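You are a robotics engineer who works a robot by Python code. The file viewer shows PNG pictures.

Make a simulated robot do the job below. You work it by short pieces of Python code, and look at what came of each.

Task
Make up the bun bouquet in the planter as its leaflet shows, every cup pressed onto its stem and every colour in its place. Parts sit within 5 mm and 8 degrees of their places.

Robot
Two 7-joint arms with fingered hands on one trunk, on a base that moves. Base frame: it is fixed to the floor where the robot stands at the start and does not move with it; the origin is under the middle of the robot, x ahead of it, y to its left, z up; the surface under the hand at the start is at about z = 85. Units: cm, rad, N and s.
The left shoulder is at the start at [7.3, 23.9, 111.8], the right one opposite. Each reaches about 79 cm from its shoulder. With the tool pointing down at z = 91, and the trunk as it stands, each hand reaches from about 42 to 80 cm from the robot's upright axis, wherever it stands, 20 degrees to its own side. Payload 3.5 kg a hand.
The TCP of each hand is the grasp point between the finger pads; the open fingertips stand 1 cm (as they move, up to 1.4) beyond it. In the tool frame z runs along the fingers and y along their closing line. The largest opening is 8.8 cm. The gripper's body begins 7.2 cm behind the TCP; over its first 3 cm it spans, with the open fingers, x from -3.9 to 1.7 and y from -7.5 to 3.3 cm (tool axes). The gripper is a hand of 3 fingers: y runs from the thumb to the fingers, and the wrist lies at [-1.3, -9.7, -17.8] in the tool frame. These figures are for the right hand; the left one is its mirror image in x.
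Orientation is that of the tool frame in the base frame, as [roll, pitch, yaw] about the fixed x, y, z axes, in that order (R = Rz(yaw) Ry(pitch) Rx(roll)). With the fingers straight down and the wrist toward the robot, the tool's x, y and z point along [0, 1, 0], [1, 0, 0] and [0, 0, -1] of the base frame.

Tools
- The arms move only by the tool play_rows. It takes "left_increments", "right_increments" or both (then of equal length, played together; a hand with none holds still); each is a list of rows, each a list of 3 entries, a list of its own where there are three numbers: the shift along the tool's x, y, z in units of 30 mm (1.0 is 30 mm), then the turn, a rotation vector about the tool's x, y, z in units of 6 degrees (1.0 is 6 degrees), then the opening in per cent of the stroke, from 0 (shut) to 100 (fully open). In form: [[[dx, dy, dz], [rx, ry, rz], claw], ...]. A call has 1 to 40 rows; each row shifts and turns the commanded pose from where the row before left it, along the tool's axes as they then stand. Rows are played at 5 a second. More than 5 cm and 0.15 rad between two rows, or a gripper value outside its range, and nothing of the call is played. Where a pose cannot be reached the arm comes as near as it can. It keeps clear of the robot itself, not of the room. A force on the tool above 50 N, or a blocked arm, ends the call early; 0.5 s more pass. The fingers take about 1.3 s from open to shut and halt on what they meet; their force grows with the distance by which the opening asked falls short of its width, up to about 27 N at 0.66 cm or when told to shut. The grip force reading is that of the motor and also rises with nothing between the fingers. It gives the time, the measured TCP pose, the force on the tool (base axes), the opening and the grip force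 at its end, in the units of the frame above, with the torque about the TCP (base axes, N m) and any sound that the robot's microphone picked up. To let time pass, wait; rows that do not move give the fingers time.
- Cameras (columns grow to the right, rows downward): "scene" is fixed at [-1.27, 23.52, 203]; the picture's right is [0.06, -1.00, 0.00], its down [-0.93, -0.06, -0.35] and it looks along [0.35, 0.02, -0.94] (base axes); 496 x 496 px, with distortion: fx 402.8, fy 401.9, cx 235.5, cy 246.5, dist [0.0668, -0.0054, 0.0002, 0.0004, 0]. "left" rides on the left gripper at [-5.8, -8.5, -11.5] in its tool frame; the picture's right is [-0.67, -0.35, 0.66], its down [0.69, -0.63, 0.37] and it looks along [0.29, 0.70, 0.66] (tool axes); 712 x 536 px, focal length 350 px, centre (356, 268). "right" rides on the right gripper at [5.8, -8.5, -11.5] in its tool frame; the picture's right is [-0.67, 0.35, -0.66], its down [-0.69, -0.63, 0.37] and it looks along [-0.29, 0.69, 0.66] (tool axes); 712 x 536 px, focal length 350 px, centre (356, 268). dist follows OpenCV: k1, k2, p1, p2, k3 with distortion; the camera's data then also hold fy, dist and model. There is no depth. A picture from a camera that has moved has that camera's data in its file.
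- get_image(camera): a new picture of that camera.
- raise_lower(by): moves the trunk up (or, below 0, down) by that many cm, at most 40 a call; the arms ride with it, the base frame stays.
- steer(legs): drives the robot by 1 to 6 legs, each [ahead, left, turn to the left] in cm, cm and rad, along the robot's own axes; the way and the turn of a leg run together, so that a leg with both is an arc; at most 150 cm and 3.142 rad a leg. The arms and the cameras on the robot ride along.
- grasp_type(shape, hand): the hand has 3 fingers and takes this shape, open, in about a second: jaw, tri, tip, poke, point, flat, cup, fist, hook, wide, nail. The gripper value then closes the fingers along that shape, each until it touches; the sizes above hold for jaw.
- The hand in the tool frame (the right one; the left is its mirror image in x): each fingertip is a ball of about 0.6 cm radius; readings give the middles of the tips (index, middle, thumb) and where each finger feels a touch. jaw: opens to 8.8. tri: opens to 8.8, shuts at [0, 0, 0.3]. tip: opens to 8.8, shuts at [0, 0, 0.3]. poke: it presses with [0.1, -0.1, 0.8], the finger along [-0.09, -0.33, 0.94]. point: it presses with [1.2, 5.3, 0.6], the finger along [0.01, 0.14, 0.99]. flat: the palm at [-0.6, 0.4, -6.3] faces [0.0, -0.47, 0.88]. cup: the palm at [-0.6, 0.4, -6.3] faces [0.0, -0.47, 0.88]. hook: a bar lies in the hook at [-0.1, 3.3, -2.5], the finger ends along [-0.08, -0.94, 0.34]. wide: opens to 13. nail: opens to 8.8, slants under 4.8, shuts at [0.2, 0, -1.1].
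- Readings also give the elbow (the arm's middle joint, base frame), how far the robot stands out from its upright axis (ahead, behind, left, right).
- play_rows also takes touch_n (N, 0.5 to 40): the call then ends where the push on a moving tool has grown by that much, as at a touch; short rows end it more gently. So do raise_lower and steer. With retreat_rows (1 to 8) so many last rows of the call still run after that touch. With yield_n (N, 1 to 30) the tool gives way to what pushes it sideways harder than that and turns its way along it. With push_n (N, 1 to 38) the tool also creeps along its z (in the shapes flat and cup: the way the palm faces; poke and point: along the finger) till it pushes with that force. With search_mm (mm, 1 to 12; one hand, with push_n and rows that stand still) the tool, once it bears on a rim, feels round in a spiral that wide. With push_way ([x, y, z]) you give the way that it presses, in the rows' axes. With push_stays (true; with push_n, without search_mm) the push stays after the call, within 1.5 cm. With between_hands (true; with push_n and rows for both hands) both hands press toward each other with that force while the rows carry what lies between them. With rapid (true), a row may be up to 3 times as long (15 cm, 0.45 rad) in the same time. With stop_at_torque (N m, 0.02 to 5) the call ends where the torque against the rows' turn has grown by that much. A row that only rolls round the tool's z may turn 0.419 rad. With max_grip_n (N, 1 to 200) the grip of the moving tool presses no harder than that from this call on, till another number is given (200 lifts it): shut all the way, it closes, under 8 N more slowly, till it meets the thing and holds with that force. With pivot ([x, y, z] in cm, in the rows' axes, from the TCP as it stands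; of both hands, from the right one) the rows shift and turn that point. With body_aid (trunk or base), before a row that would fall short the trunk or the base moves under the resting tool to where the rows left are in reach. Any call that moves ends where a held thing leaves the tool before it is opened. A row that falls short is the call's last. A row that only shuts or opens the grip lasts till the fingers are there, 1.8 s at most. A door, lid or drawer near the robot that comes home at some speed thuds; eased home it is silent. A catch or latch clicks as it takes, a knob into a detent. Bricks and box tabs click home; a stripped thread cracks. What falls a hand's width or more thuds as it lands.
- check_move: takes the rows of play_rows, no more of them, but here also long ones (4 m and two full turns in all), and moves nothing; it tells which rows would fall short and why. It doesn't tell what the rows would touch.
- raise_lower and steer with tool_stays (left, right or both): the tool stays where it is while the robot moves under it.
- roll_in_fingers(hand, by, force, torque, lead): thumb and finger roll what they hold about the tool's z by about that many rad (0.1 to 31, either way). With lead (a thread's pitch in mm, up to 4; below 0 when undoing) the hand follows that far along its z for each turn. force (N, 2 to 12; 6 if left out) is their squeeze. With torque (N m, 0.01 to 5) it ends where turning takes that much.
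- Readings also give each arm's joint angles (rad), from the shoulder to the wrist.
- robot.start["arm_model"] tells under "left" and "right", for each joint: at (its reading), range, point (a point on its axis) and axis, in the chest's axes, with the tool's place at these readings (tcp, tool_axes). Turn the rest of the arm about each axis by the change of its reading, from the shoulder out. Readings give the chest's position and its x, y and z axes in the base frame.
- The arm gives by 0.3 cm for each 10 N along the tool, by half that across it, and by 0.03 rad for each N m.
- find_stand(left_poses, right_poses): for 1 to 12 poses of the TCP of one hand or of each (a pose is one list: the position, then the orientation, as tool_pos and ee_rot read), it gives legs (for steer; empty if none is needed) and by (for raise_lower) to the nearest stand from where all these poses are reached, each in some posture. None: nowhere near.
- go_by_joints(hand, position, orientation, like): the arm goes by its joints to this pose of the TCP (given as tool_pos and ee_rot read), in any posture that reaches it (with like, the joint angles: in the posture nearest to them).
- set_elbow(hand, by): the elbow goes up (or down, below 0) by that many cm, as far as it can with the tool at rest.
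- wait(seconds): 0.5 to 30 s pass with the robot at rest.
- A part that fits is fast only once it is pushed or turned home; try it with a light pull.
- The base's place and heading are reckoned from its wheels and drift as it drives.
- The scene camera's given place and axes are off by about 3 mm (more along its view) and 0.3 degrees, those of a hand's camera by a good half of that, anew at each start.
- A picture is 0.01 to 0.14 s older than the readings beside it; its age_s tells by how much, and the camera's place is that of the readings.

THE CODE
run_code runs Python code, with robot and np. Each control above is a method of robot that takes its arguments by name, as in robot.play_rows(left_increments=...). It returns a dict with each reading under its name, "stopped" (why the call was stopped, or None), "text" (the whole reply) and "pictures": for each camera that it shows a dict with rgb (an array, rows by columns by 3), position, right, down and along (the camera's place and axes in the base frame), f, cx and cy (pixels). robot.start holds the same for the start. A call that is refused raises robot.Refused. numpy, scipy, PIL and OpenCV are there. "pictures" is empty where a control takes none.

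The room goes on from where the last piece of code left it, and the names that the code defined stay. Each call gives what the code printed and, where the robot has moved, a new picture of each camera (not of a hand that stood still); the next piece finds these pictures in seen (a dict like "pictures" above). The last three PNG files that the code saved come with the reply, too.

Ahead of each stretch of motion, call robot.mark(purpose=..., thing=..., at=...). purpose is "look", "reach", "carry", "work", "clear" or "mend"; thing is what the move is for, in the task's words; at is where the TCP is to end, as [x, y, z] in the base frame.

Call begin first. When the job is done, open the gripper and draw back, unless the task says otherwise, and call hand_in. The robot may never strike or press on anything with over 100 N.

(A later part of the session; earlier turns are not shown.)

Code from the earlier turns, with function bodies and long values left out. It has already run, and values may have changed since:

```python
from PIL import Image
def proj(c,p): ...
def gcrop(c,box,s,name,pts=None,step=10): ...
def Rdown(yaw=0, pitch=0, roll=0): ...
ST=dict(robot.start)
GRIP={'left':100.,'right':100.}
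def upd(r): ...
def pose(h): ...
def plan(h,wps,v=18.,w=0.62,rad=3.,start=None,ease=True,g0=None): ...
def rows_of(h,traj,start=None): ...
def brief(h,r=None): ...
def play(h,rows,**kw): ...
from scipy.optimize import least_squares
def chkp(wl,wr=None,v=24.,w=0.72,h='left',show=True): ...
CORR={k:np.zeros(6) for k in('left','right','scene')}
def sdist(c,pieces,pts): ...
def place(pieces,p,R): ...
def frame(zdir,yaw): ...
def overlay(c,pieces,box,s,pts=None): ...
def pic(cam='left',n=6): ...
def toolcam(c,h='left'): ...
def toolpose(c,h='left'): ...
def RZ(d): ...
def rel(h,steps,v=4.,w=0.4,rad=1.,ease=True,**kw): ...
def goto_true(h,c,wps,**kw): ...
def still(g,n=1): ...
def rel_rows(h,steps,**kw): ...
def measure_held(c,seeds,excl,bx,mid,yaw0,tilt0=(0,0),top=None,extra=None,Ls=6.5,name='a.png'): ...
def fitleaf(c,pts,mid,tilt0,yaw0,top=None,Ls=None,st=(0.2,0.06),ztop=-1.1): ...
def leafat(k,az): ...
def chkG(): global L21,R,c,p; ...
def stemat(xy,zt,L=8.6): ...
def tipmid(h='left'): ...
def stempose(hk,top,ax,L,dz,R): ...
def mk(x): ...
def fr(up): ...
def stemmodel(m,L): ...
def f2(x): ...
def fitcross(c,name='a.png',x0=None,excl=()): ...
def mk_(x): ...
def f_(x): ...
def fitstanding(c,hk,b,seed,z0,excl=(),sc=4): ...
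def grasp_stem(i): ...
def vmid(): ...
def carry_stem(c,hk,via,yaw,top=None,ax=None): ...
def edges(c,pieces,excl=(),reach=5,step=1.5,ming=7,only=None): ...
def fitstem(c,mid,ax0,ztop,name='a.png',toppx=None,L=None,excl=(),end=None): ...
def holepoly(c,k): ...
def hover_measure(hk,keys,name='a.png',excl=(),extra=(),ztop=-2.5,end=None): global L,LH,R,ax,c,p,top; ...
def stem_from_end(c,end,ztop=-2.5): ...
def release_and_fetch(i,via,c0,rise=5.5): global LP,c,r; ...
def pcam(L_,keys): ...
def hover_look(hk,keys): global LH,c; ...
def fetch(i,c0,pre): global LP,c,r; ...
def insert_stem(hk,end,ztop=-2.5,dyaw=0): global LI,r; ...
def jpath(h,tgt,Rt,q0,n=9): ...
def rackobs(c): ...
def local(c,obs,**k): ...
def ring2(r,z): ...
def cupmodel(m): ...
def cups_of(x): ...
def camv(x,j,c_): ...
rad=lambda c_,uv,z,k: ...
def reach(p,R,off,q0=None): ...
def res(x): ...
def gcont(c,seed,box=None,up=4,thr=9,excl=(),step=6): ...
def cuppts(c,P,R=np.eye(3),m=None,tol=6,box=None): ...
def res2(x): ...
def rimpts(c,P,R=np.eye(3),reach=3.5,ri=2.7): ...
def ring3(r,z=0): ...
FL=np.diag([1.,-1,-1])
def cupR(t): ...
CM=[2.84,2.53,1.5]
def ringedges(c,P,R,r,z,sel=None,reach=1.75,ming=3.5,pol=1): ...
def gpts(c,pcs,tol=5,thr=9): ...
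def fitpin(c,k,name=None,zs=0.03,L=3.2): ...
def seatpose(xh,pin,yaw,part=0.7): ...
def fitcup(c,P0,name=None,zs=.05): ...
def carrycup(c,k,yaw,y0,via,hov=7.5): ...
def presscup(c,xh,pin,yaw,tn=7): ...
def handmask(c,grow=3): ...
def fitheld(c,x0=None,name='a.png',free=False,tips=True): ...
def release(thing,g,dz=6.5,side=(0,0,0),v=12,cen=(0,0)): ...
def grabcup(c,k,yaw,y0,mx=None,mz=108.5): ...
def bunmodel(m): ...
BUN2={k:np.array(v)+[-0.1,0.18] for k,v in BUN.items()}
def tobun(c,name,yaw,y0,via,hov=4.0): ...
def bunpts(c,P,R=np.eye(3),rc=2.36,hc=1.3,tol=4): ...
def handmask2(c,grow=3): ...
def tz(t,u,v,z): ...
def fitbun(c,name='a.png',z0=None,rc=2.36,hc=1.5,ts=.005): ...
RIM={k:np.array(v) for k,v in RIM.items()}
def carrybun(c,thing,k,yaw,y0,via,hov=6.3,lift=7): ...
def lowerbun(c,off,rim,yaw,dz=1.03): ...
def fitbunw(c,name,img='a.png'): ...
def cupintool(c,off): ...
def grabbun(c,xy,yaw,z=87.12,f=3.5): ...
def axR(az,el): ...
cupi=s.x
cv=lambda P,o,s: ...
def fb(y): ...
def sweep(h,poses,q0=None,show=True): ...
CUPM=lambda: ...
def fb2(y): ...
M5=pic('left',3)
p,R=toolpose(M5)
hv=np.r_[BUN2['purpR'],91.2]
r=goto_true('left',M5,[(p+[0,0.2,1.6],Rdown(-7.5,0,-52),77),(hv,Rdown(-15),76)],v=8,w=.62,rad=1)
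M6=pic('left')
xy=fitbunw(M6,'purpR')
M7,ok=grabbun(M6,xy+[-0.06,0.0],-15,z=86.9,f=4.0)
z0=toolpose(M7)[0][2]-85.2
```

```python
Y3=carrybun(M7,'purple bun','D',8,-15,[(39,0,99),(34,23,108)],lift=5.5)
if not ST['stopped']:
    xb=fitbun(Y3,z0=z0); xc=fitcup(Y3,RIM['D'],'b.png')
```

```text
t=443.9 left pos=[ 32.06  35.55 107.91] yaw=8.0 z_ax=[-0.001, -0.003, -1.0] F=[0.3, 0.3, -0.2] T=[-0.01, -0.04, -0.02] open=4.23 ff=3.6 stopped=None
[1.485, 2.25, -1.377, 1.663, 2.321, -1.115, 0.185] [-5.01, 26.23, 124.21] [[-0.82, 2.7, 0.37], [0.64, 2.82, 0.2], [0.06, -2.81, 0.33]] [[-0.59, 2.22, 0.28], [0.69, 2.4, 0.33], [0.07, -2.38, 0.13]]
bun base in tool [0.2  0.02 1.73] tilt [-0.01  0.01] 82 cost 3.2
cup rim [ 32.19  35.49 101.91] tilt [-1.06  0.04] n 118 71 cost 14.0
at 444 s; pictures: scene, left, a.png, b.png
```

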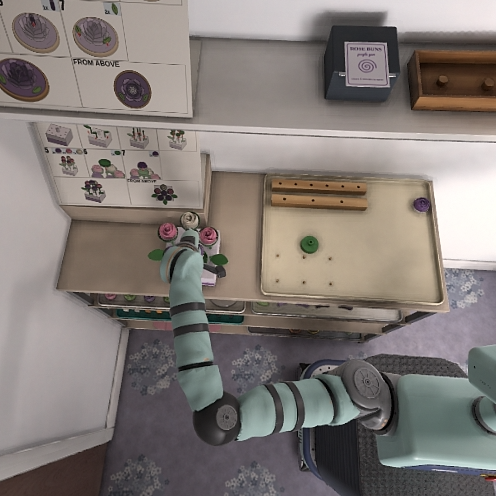

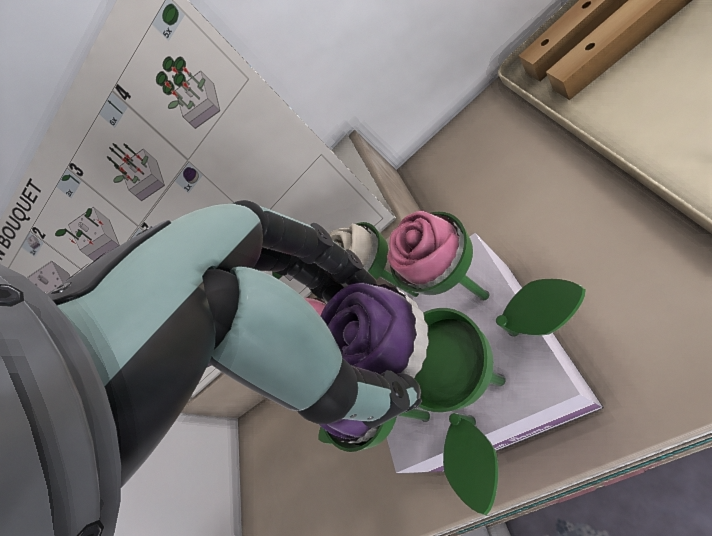

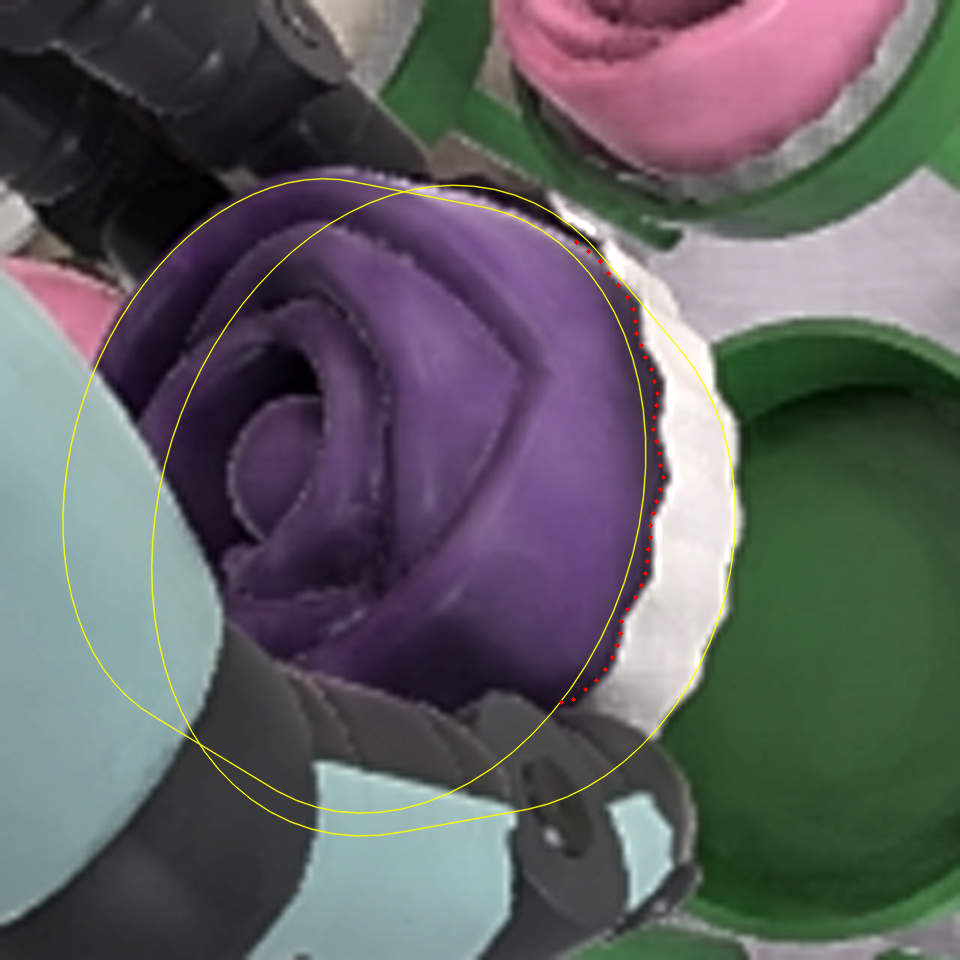

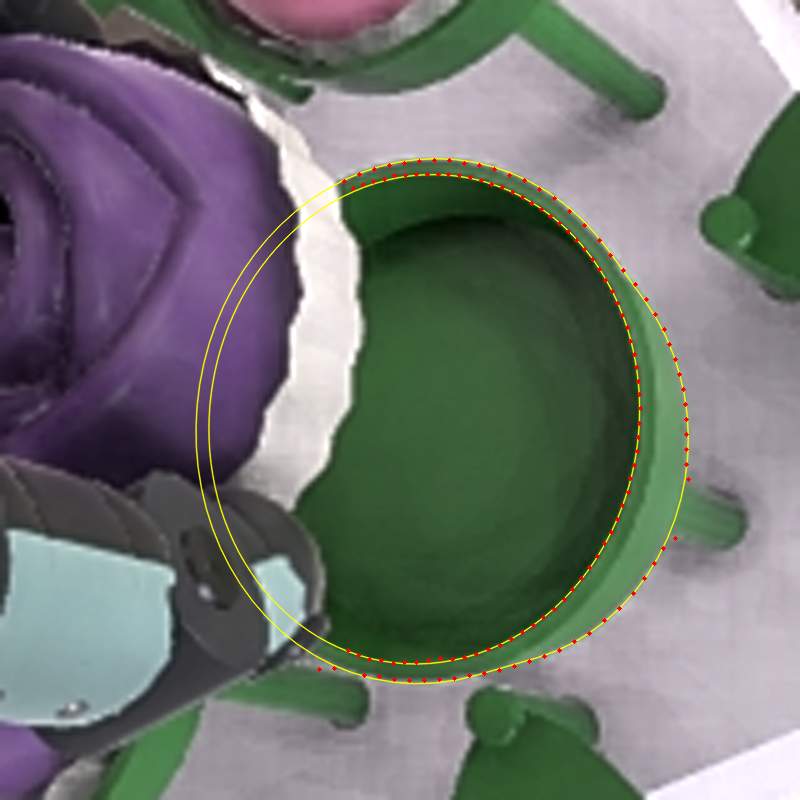

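```python
Y4=lowerbun(Y3,[0.15,0.02],xc[:3],8,dz=1.0)
ct=cupintool(Y4,[0.15,0.02])
```

```text
t=447.0 left pos=[ 32.23  35.34 103.1 ] yaw=8.0 z_ax=[-0.001, -0.003, -1.0] F=[0.6, -0.1, -0.1] T=[0.02, -0.01, -0.01] open=4.18 ff=3.8 stopped=None
HEARD None off target [ 0.07 -0.05  0.13] [[-0.57, 2.28, 0.34], [0.68, 2.52, 0.61], [0.07, -2.32, 0.18]]
cup rim in tool [ 0.18 -0.01  1.11] 66
at 447 s; pictures: scene, left, a.png
```

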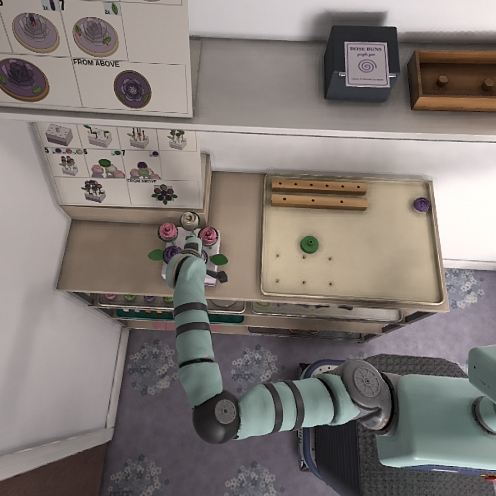

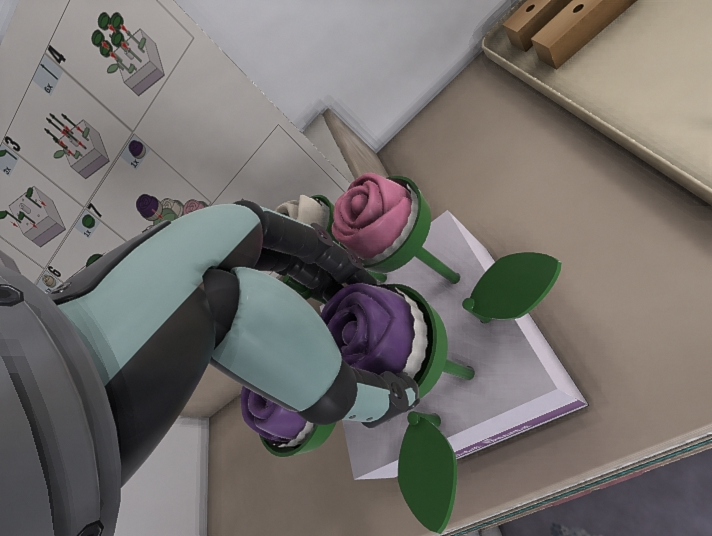

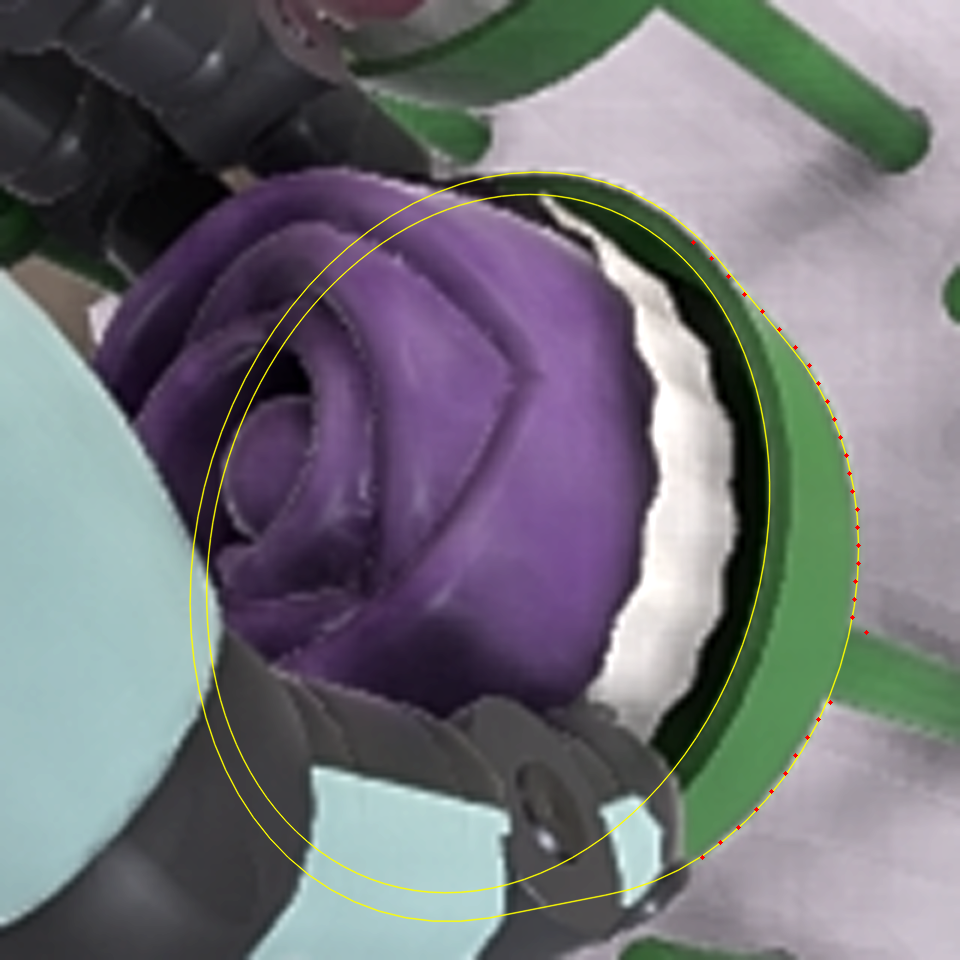

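```python
Y5=release('purple bun',66,dz=6.0,side=(0.3,-1.0,0))
uv=proj(Y5,RIM['D']).astype(int); gcrop(Y5,(uv[0]-130,uv[1]-170,uv[0]+130,min(uv[1]+110,536)),3.5,'b.png')
print({k:ST[k] for k in('right_tool_pos','right_ee_rot','right_joint angles','right_elbow','right_shape','chest position')})
print(np.round(CORR['right']*[1,1,1,57.3,57.3,57.3],3).tolist(),np.round(CORR['left']*[1,1,1,57.3,57.3,57.3],3).tolist())
```

```text
t=449.5 left pos=[ 32.56  34.21 108.98] yaw=8.0 z_ax=[-0.001, -0.003, -1.0] F=[0.0, -0.4, -0.1] T=[-0.03, 0.04, -0.03] open=5.86 ff=0.1 stopped=None
{'right_tool_pos': [36.48, -54.66, 113.91], 'right_ee_rot': [3.139, 0.0, 1.574], 'right_joint angles': [1.909, 1.826, -1.19, 2.21, -1.983, 1.621, -2.745], 'right_elbow': [7.03, -75.86, 124.25], 'right_shape': 'jaw', 'chest position': [-4.37, -24.67, 112.43]}
[0.135, -0.145, 0.124, -0.021, 0.079, 0.146] [0.025, 0.068, -0.091, 0.21, 0.205, -0.124]
at 450 s; pictures: scene, left, b.png
```

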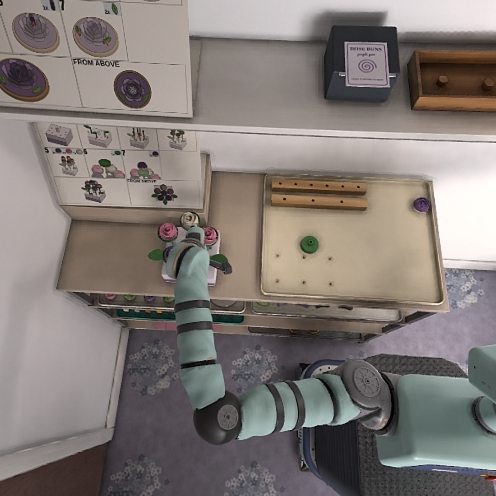

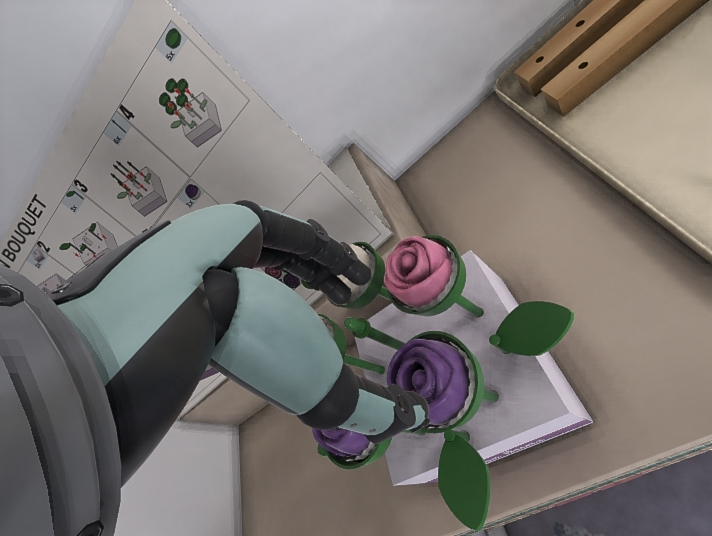

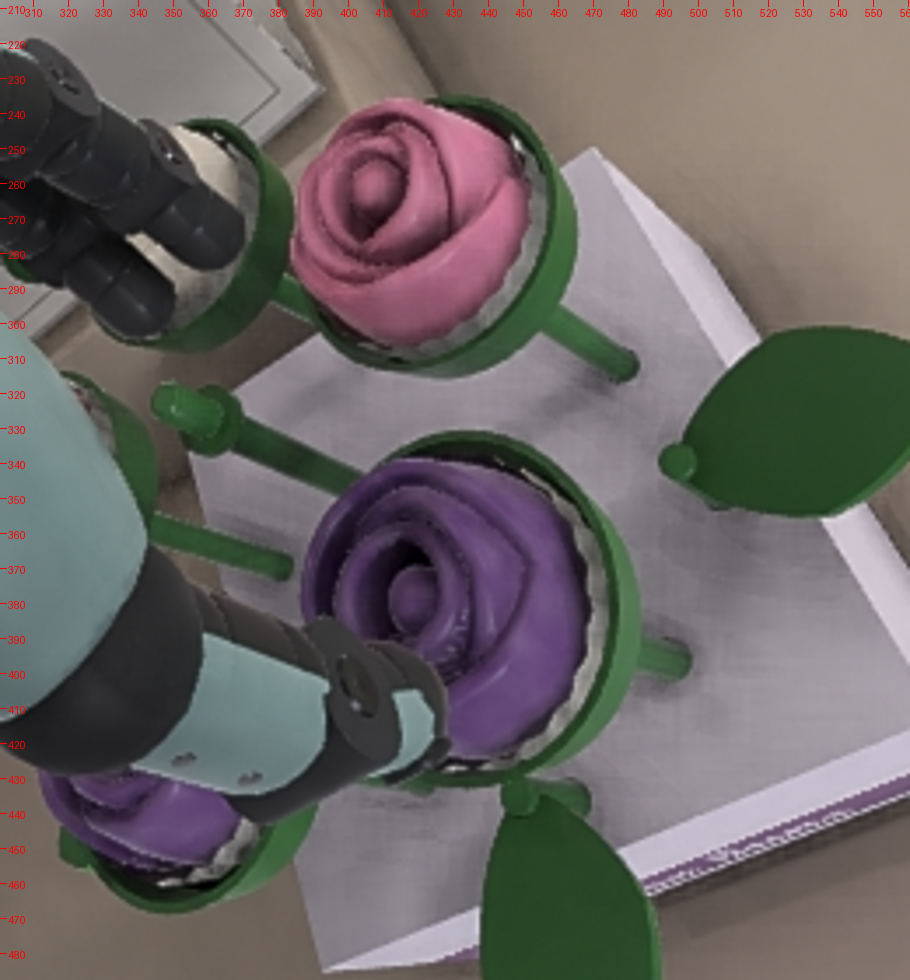

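```python
HC=np.array([44.27,3.0,87.75]); GRIP['right']=100
for yw,ro in[(20,0),(35,0),(50,0),(65,0)]:
    print('yaw',yw)
    ok=chkp([(np.array([42,-25,104.]),Rdown(yw*.4),70),(HC+[0,0,6],Rdown(yw),45),(HC,Rdown(yw),45)],h='right')
print('ik');qs=sweep('right',[([40,-40,110],Rdown(8)),([42,-25,104],Rdown(18)),([43,-10,98],Rdown(32)),(HC+[0,0,5],Rdown(45)),(HC,Rdown(45)),(HC+[0,0,5],Rdown(45)),([43,-10,98],Rdown(25,0,25)),([42,-20,102],Rdown(10,0,60)),([42,-24,103],Rdown(0,0,90))])
print('left');sweep('left',[([36,22,109],Rdown(5,0,-5)),([40,5,107],Rdown(3,0,-35)),([42,-8,105],Rdown(0,0,-70)),([42,-16,103],Rdown(0,0,-90)),([42,-22,103],Rdown(0,0,-90))]);
```

```text
yaw 20
  n=15 ["right hand would fall short: row 14 (row 14: the arm would meet the robot's body; short by 3.7 cm and 0.017 rad; no clear posture reaches the last pose from here; it does with the base 7.1 cm ahead and 7.1 to the left; it does with the tool turned by [0.244, -0.105, 0.0] rad about the base axes"]
yaw 35
  n=15 ["right hand would fall short: row 15 (row 15: the arm would meet the robot's body; short by 3.2 cm and 0.0 rad; the last pose is in reach with the trunk moved by -5.0 cm"]
yaw 50
  n=15 ['every row is in reach']
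yaw 65
  n=15 ['right hand would fall short: row 13, 14 (row 13: joint 7 at its end (1 is at the shoulder); short by 1.0 cm and 0.017 rad; another posture of the arm reaches the last pose']
ik
[ 40 -40 110] z [ 0.  0. -1.] e 0.00 m 0.34 [ 1.92  1.33 -1.25  2.17 -2.2   1.63 -2.43] elb [ 20. -69. 125.] wr [ 31. -43. 128.]
[ 42 -25 104] z [ 0.  0. -1.] e 0.00 m 0.49 [ 1.9   0.84 -1.33  1.96 -2.37  1.56 -2.29] elb [ 29. -58. 123.] wr [ 33. -29. 122.]
[ 43 -10  98] z [ 0.  0. -1.] e 0.00 m 0.47 [ 1.86  0.37 -1.37  1.52 -2.4   1.37 -2.41] elb [ 31. -45. 118.] wr [ 35. -16. 116.]
[44.3  3.  92.8] z [ 0.  0. -1.] e 0.01 m 0.20 [ 1.93 -0.14 -1.5   0.73 -1.96  0.99 -2.8 ] elb [ 26. -31. 114.] wr [ 38.  -5. 111.]
[44.3  3.  87.8] z [ 0.  0. -1.] e 0.01 m 0.20 [ 1.88 -0.2  -1.64  0.66 -1.86  0.86 -2.76] elb [ 26. -30. 112.] wr [ 38.  -5. 106.]
[44.3  3.  92.8] z [ 0.  0. -1.] e 0.01 m 0.23 [ 2.01 -0.14 -1.66  0.73 -1.75  0.9  -2.77] elb [ 26. -30. 116.] wr [ 38.  -5. 111.]
[ 43 -10  98] z [-0.18  0.38 -0.91] e 0.01 m 0.77 [ 1.91  0.54 -1.56  1.62 -2.09  0.81 -1.91] elb [ 31. -49. 120.] wr [ 38. -22. 114.]
[ 42 -20 102] z [-0.15  0.85 -0.5 ] e 0.00 m 0.40 [ 1.33  0.93 -1.09  2.04 -2.46  0.66 -1.42] elb [ 26. -65. 109.] wr [ 35. -37. 110.]
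[ 42 -24 103] z [ 0.  1. -0.] e 0.00 m 0.28 [ 0.63  0.61 -0.51  2.1  -2.58  0.56 -1.56] elb [ 16. -63.  90.] wr [ 32. -42. 102.]
left
[ 36  22 109] z [ 0.01 -0.09 -1.  ] e 0.00 m 0.41 [ 1.45  2.15 -1.17  1.95  2.17 -1.13  0.64] elb [ -2.  27. 125.] wr [ 26.  24. 127.]
[ 40   5 107] z [ 0.03 -0.57 -0.82] e 0.00 m 0.40 [ 1.42  1.95 -1.2   2.11  2.18 -0.72  0.9 ] elb [  4.  27. 123.] wr [ 30.  16. 121.]
[ 42  -8 105] z [ 0.   -0.94 -0.34] e 0.00 m 0.36 [ 0.95  1.6  -0.88  2.15  2.3  -0.15  0.69] elb [ 11.  28. 115.] wr [ 32.   9. 110.]
[ 42 -16 103] z [ 0. -1. -0.] e 0.00 m 0.38 [ 0.8   1.23 -0.85  2.13  2.16  0.13  0.59] elb [ 15.  25. 105.] wr [ 32.   2. 102.]
[ 42 -22 103] z [ 0. -1. -0.] e 0.00 m 0.37 [ 1.08  1.14 -1.15  2.14  2.34  0.38  0.32] elb [ 20.  21. 106.] wr [ 32.  -4. 102.]
at 450 s; pictures: scene
```

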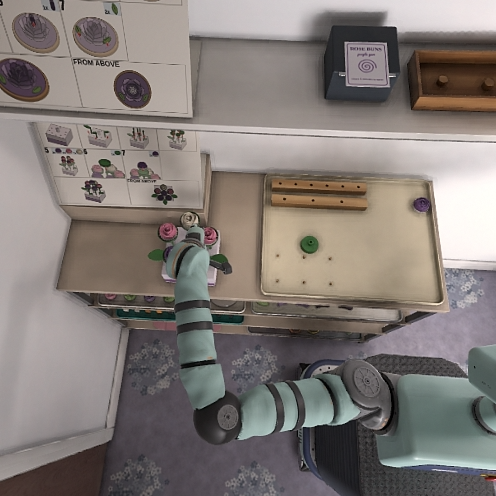

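```python
for yw,ro,dy in[(50,0,1.2),(45,8,1.2),(40,12,1.2),(50,8,1.2)]:
    print('yaw',yw,'roll',ro)
    ok=chkp([(np.array([42,-25,104.]),Rdown(yw*.4),70),(HC+[0,-.5,6],Rdown(yw,0,ro),45),(HC+[0.3,dy,0],Rdown(yw,0,ro),45)],h='right')
print('whole way')
Rr=Rdown(0,0,90);Rl=Rdown(0,0,-90)
chkp([(np.array([42,-25,104.]),Rdown(20),70),(HC+[0,-.5,6],Rdown(48,0,5),45),(HC,Rdown(48,0,5),45),(HC+[0,-1,5],Rdown(48,0,5),45),(np.array([43,-12,99.]),Rdown(25,0,35),45),(np.array([42,-24,103.]),Rr,45)],h='right')
chkp([(np.array([36,22,109.5]),Rdown(5,0,-8),80),(np.array([42,-14,103.]),Rl,80),(np.array([42,-22,103.]),Rl,80),(np.array([42,-16,103.]),Rl,80),(np.array([39,20,111.]),Rdown(10,0,-15),80),(np.array([37.3,38.3,112.]),Rdown(15),80)],h='left')
```

```text
yaw 50 roll 0
  n=15 ["right hand would fall short: row 15 (row 15: the arm would meet the robot's body; short by 3.1 cm and 0.0 rad; the last pose is in reach with the trunk moved by -10.0 cm"]
yaw 45 roll 8
  n=15 ["right hand would fall short: row 15 (row 15: the arm would meet the robot's body; short by 1.0 cm and 0.0 rad; the last pose is in reach with the trunk moved by -10.0 cm"]
yaw 40 roll 12
  n=15 ['every row is in reach']
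yaw 50 roll 8
  n=15 ["right hand would fall short: row 15 (row 15: the arm would meet the robot's body; short by 2.0 cm and 0.0 rad; the last pose is in reach with the trunk moved by -10.0 cm"]
whole way
  n=27 ['every row is in reach']
  n=29 ['every row is in reach']
at 450 s; pictures: scene
```

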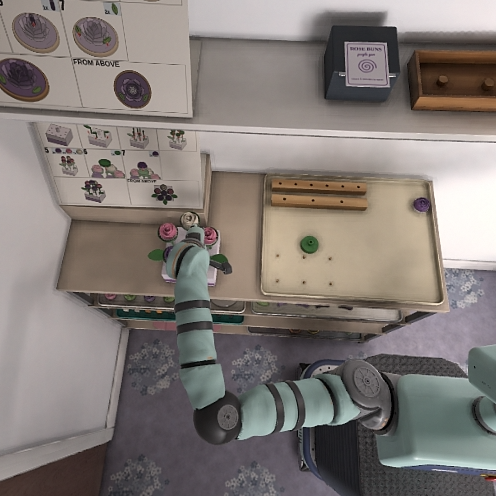

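```python
Rh=Rdown(41,0,11); HC=np.array([44.27,3.0,87.9])
robot.mark(purpose='mend',thing='cup',at=HC.tolist())
c0=pic('right',2)
r=goto_true('right',c0,[(np.array([41.5,-27,105.]),Rdown(16,0,4),75),(HC+[-0.3,-2.5,7.5],Rh,48),(HC+[0,-.2,3.6],Rh,45,10)],v=20,rad=5)
N1=pic('right'); print(ST['right_joint angles'],ST['right_elbow'],ST['right_fingertips'],toolpose(N1,'right')[0],ST['left_tool_pos'])
uv=proj(N1,cupi[:3]+[0,0,1.4]).astype(int);box=(uv[0]-90,uv[1]-90,uv[0]+90,uv[1]+90)
Image.fromarray(overlay(N1,place(CUPM(),cupi[:3],FL),box,5)).save('a.png')
```

```text
t=454.4 right pos=[44.18  2.82 91.54] yaw=41.2 z_ax=[-0.127, 0.144, -0.981] F=[0.7, 0.0, 0.0] T=[-0.01, -0.01, -0.02] open=3.93 ff=0.0 stopped=None
[1.782, -0.049, -1.332, 0.864, -2.103, 0.995, -2.695] [28.08, -33.66, 111.36] [[0.51, 2.59, 0.32], [-0.9, 2.66, 0.26], [0.0, -2.7, 0.35]] [44.13  2.79 91.57] [32.56, 34.25, 108.97]
at 454 s; pictures: scene, right, a.png
```

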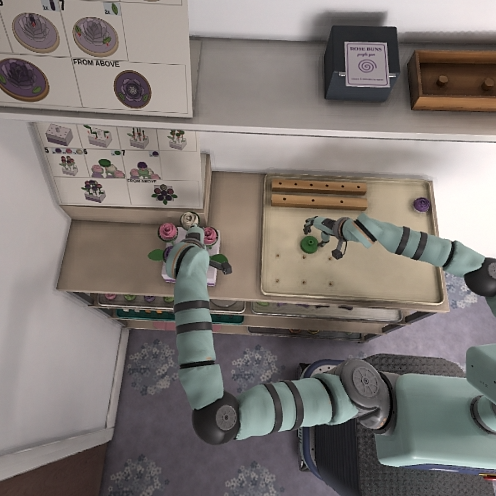

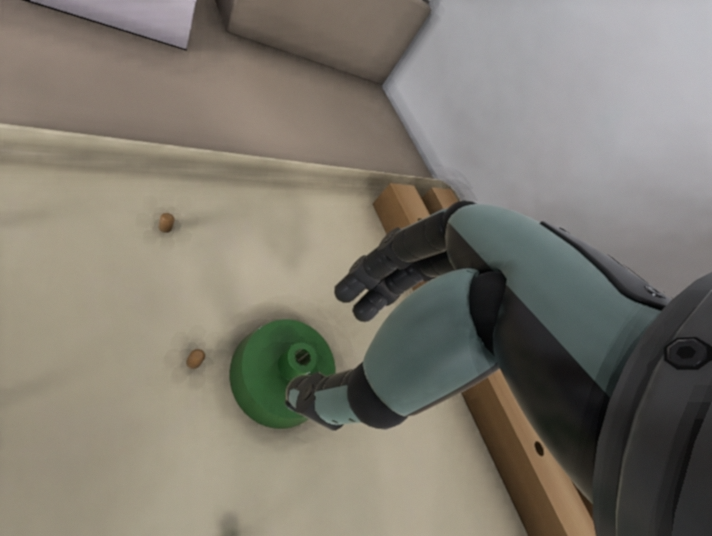

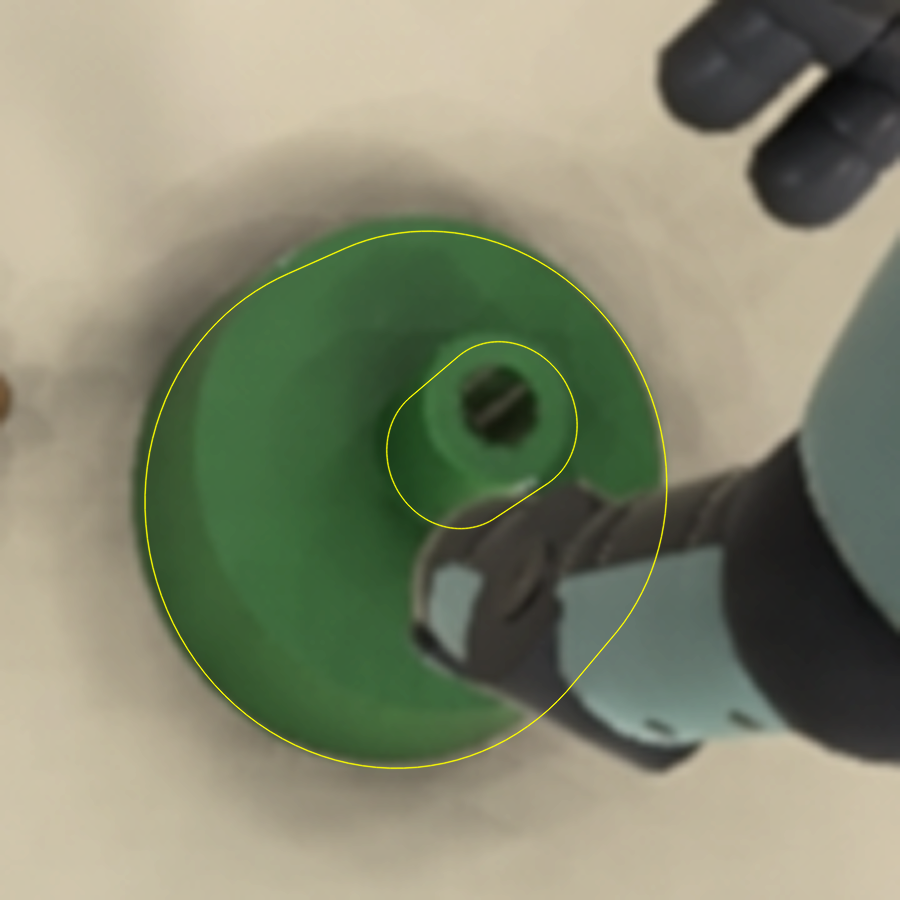

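```python
q=gpts(N1,place(CUPM(),cupi[:3],FL)[:1],tol=5,thr=12); q=q[~((q[:,0]>box[0]+80)&(q[:,1]>box[1]+90))|(q[:,1]>box[1]+145)]
hole=np.array([box[0]+499/5-.5,box[1]+405/5-.5])
s=least_squares(lambda d:np.r_[(sdist(N1,place(CUPM(),cupi[:3]+d[:3],FL)[:1],q)-d[3])/.6/np.sqrt(len(q)/30),(proj(N1,cupi[:3]+d[:3]+[0,0,2.8])-hole)/.5,d[:3]/.2,d[3]/.6],np.zeros(4),loss='soft_l1');dN=s.x[:3];print('shift',s.x,s.cost)
t=toolcam(N1,'right'); F=np.array(ST['right_fingertips'])
sph=np.array([[np.cos(a)*np.cos(b),np.sin(a)*np.cos(b),np.sin(b)] for a in np.linspace(0,6.28,30) for b in np.linspace(-1.5,1.5,15)])*.6
Image.fromarray(overlay(t,[sph+f for f in F],(270,250,420,440),5)).save('a.png')
tl=toolcam(M6);Image.fromarray(overlay(toolcam(Y5),[sph+f for f in np.array(ST['left_fingertips'])],(300,250,450,440),5)).save('b.png')
```

```text
shift [-0.06  0.11  0.05  0.07] 19.97694707726624
at 454 s; pictures: a.png, b.png
```

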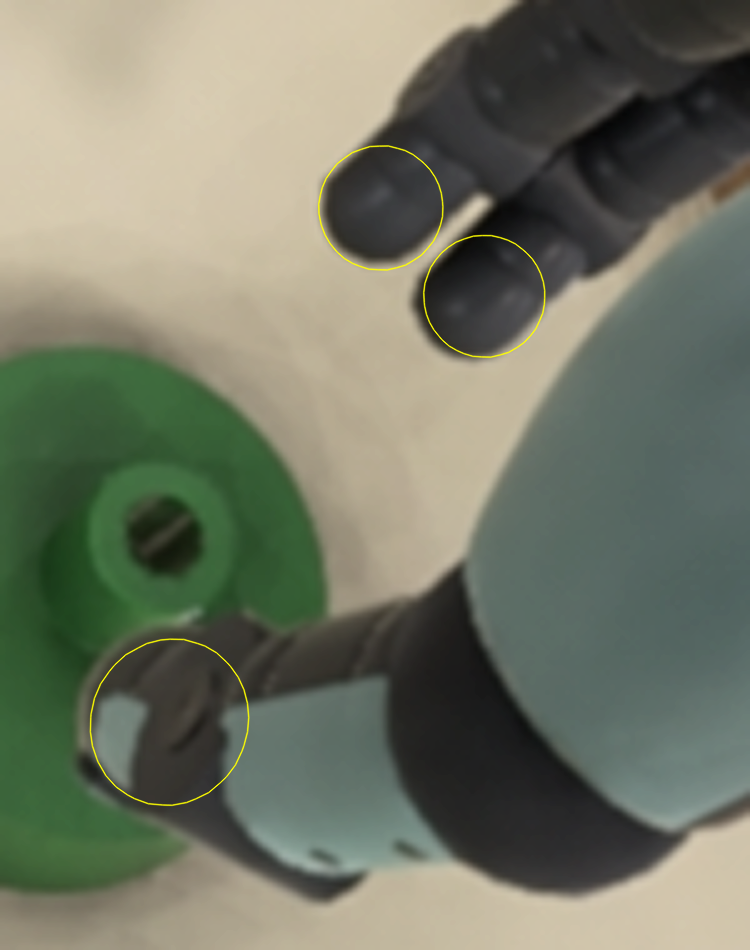

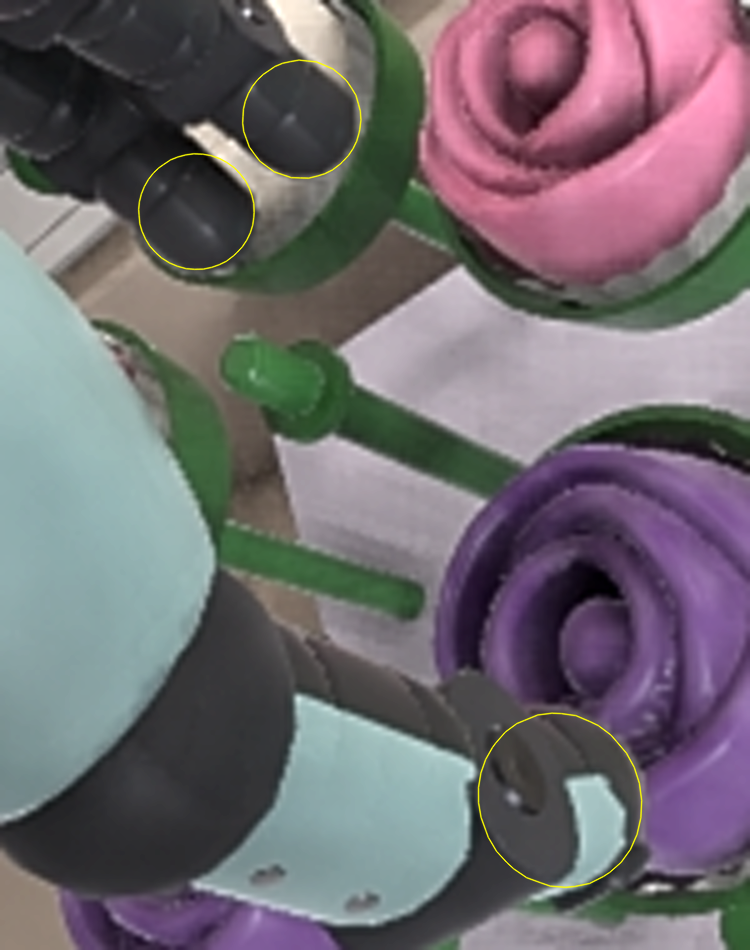

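```python
HT=np.r_[cupi[:2]+dN[:2],87.53]-Rh@[-0.15,-0.05,0.3]
r=goto_true('right',N1,[(HT+[0,0,1.5],Rh,40),(HT,Rh,36,3)],v=5,rad=1,extra=still(0,3),max_grip_n=6)
print(r['right_fingertips'],r.get('right_touch'),r.get('heard'))
N2=pic('right'); pr_,Rr_=toolpose(N2,'right'); print(pr_-HT)
q=gpts(N2,place(CUPM(),cupi[:3]+dN,FL)[:1],tol=6,thr=12); q=q[~handmask(N2,5)[q[:,1].round().astype(int),q[:,0].round().astype(int)]]; q=q[q[:,0]<335]
s=least_squares(lambda y:np.r_[sdist(N2,place(CUPM(),y[:3],cupR(y[3:]))[:1],q)/.6/np.sqrt(len(q)/30),(y[2]-85.22)/.1,y[3:]/.03],np.r_[cupi[:3]+dN,0,0],loss='soft_l1');cw=s.x;print(cw[:3],np.degrees(cw[3:]),s.cost)
Image.fromarray(overlay(N2,place(CUPM(),cw[:3],cupR(cw[3:])),(230,250,420,440),5,q[::3])).save('a.png')
```

```text
t=457.5 right pos=[44.25  3.19 87.99] yaw=40.7 z_ax=[-0.123, 0.146, -0.982] F=[1.0, 1.2, 6.0] T=[-0.03, -0.08, 0.05] open=0.98 ff=0.0 stopped=None
[[0.47, 0.35, 0.45], [-0.81, 0.68, 0.3], [0.0, -2.06, 0.35]] [None, [-1.32, 0.45, 0.89], [0.05, -1.46, 0.34]] None
[0.   0.01 0.15]
[44.57  3.12 83.64] [-6.72 -5.46] 32.87352991740175
at 457 s; pictures: scene, right, a.png
```

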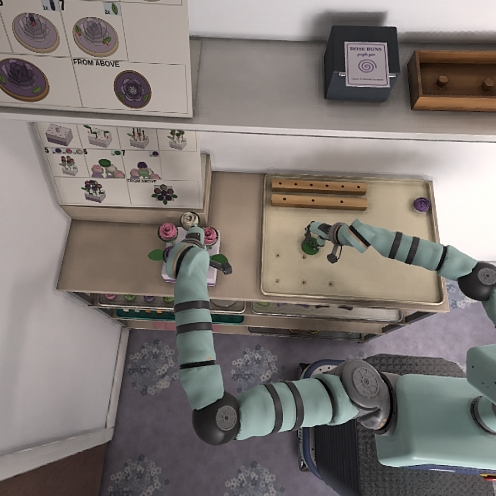

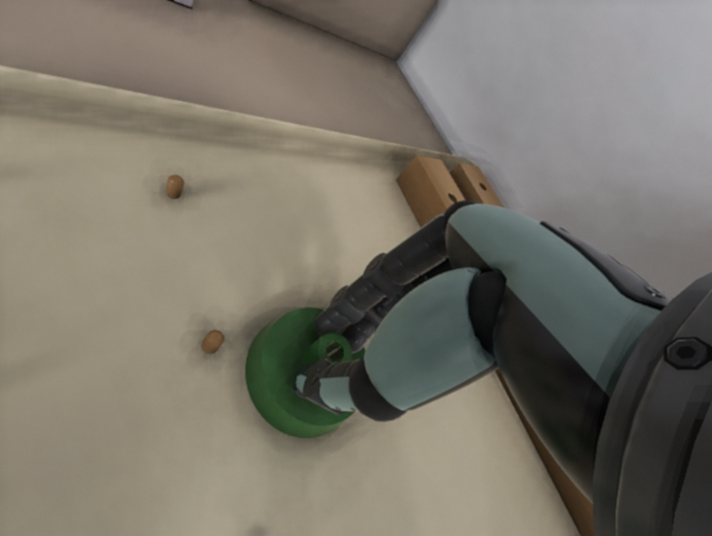

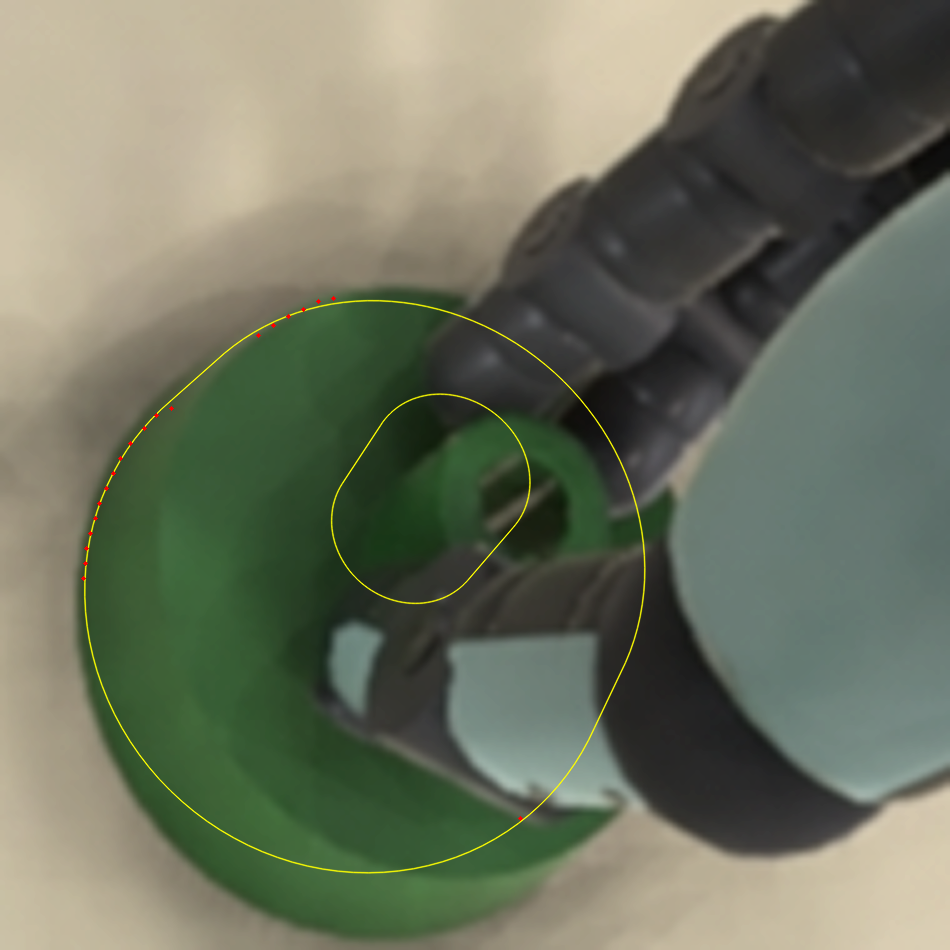

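```python
p,R=pose('right')
rows=rows_of('right',[(p+[0,0,0.15],R,0),(p+[0,0,0.3],R,0)])+still(0,4)
r=play('right',rows)
print(r['right_fingertips'],r.get('right_touch'),r.get('heard'),r.get('right_mean force'))
N3=pic('right'); gcrop(N3,(230,270,420,460),5,'a.png')
```

```text
t=458.8 right pos=[44.2   3.16 88.02] yaw=40.6 z_ax=[-0.129, 0.143, -0.981] F=[1.0, 0.0, 0.2] T=[-0.03, 0.01, -0.04] open=0.72 ff=5.9 stopped=None
[[0.53, 0.32, 0.32], [-0.97, 0.46, 0.23], [0.05, -1.69, 0.25]] [[0.21, -0.03, 0.38], [-0.62, 0.17, 0.31], [0.0, -1.27, 0.33]] None [0.15, -0.19, -0.1]
at 459 s; pictures: scene, a.png
```

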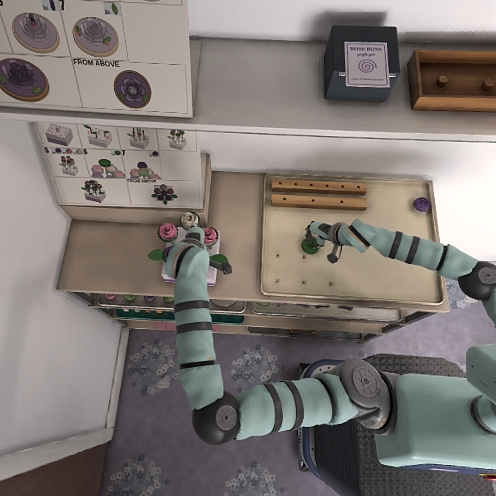

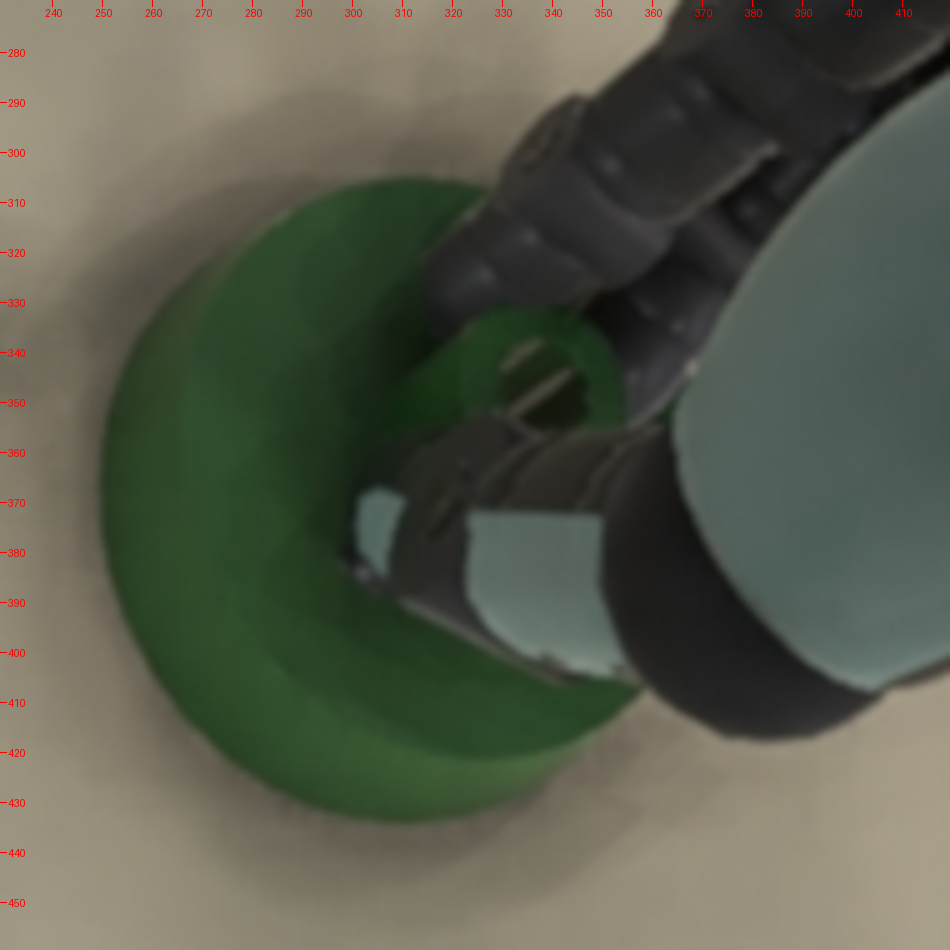

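```python
pr_,Rr_=toolpose(N3,'right'); tN=toolcam(N3,'right')
print('hub top in tool',[tz(tN,338,346.5,z) for z in(-.3,-.1,.1)])
dn=Rr_.T@np.array([0,0,-1.]); rimT=np.array([-0.27,-0.5,0.3])+2.4*dn
Rr=Rdown(0,0,98); PR=np.array([42.5,-24,103.5]); rimW=PR+Rr@rimT; Rl=Rdown(0,0,-93); print(rimW,Rr@dn,Rl[:,2])
PL=rimW-Rl@[0.1,-0.1,6.0]
GRIP['left']=66
tr=plan('right',[(pr_+[0,-0.5,4],Rr_,0,8),(np.array([43.3,-10,98.]),Rdown(26,0,36),0),(PR,Rr,0)],v=14,w=.52,rad=3,start=(pr_,Rr_))
cl=pic('left',2); pl_,Rl_=toolpose(cl)
tl=plan('left',[(np.array([35,25,110.]),Rdown(7,0,-8),72,9),(np.array([40,6,108.]),Rdown(3,0,-45),80,13),(PL,Rl,82,12)],v=13,w=.52,rad=5,start=(pl_,Rl_))
n=max(len(tr),len(tl)); print(len(tr),len(tl))
print([round(float(np.linalg.norm(tr[min(i,len(tr)-1)][0]-tl[min(i,len(tl)-1)][0])),0) for i in range(0,n,2)])
rr=rows_of('right',tr,start=(pr_,Rr_)); rl=rows_of('left',tl,start=(pl_,Rl_))
for x_ in(rr,rl):
    while len(x_)<n: x_.append([[0,0,0],[0,0,0],x_[-1][2]])
print(robot.check_move(left_increments=rl,right_increments=rr)['text'])
```

```text
hub top in tool [array([-0.11, -0.5 , -0.3 ]), array([-0.21, -0.36, -0.1 ]), array([-0.32, -0.22,  0.1 ])]
[ 42.01 -21.27 103.14] [ 0.    1.   -0.05] [ 0.   -1.    0.05]
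21 25
[39.0, 35.0, 34.0, 34.0, 32.0, 29.0, 27.0, 24.0, 21.0, 19.0, 15.0, 11.0, 9.0]
every row is in reach
left fingertips at the last pose, as now bent (base frame): [[45.8, -15.6, 103.6], [45.8, -15.6, 102.1], [38.7, -15.5, 102.8]]
right fingertips at the last pose, as now bent (base frame): [[43.0, -23.8, 104.0], [43.2, -23.7, 102.5], [41.0, -23.8, 103.5]]
at 459 s; pictures: scene
```

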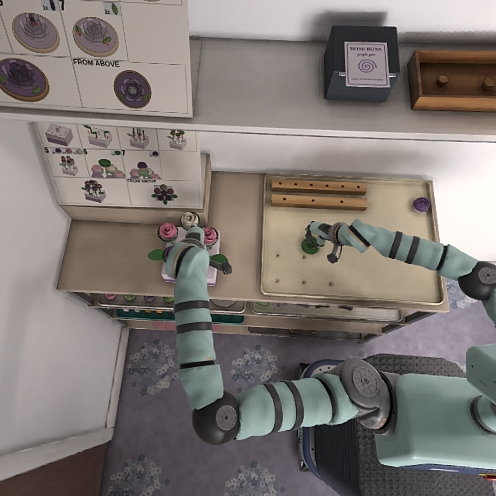

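```python
robot.mark(purpose='mend',thing='cup',at=PL.tolist())
r=upd(robot.play_rows(left_increments=rl,right_increments=rr)); GRIP['left']=rl[-1][2];GRIP['right']=0
brief('left',r);brief('right',r);print(r.get('heard'),r['right_fingertips'],r.get('right_touch'),r['left_joint angles'],r['left_elbow'],r['right_elbow'])
O1=pic('left'); pr_,Rr_=pose('right'); rimW=pr_+Rr_@rimT; Rc_=frame(Rr_@dn,0)
uv=proj(O1,rimW).astype(int);box=(uv[0]-80,uv[1]-80,uv[0]+90,uv[1]+90)
Image.fromarray(overlay(O1,place(cupmodel(CM)+[ring3(2.65)],rimW,Rc_),box,5)).save('a.png')
```

```text
t=464.8 left pos=[ 42.21 -15.16 102.9 ] yaw=0.5 z_ax=[0.009, -0.999, 0.049] F=[-0.3, -0.5, 0.0] T=[-0.01, 0.01, 0.01] open=7.3 ff=0.0 stopped=None
t=464.8 right pos=[ 42.6  -24.1  103.47] yaw=0.3 z_ax=[-0.006, 0.991, 0.135] F=[-0.6, 0.4, -0.4] T=[-0.02, -0.02, 0.0] open=0.82 ff=6.1 stopped=None
None [[0.63, 0.2, 0.32], [-0.93, 0.57, 0.32], [0.09, -1.66, 0.29]] [[0.24, -0.03, 0.22], [-0.61, 0.13, 0.32], [-0.02, -1.25, 0.17]] [0.658, 1.154, -0.679, 2.133, 2.56, 0.059, 0.187] [13.53, 24.29, 101.04] [16.06, -62.74, 90.28]
at 465 s; pictures: scene, right, left, a.png
```

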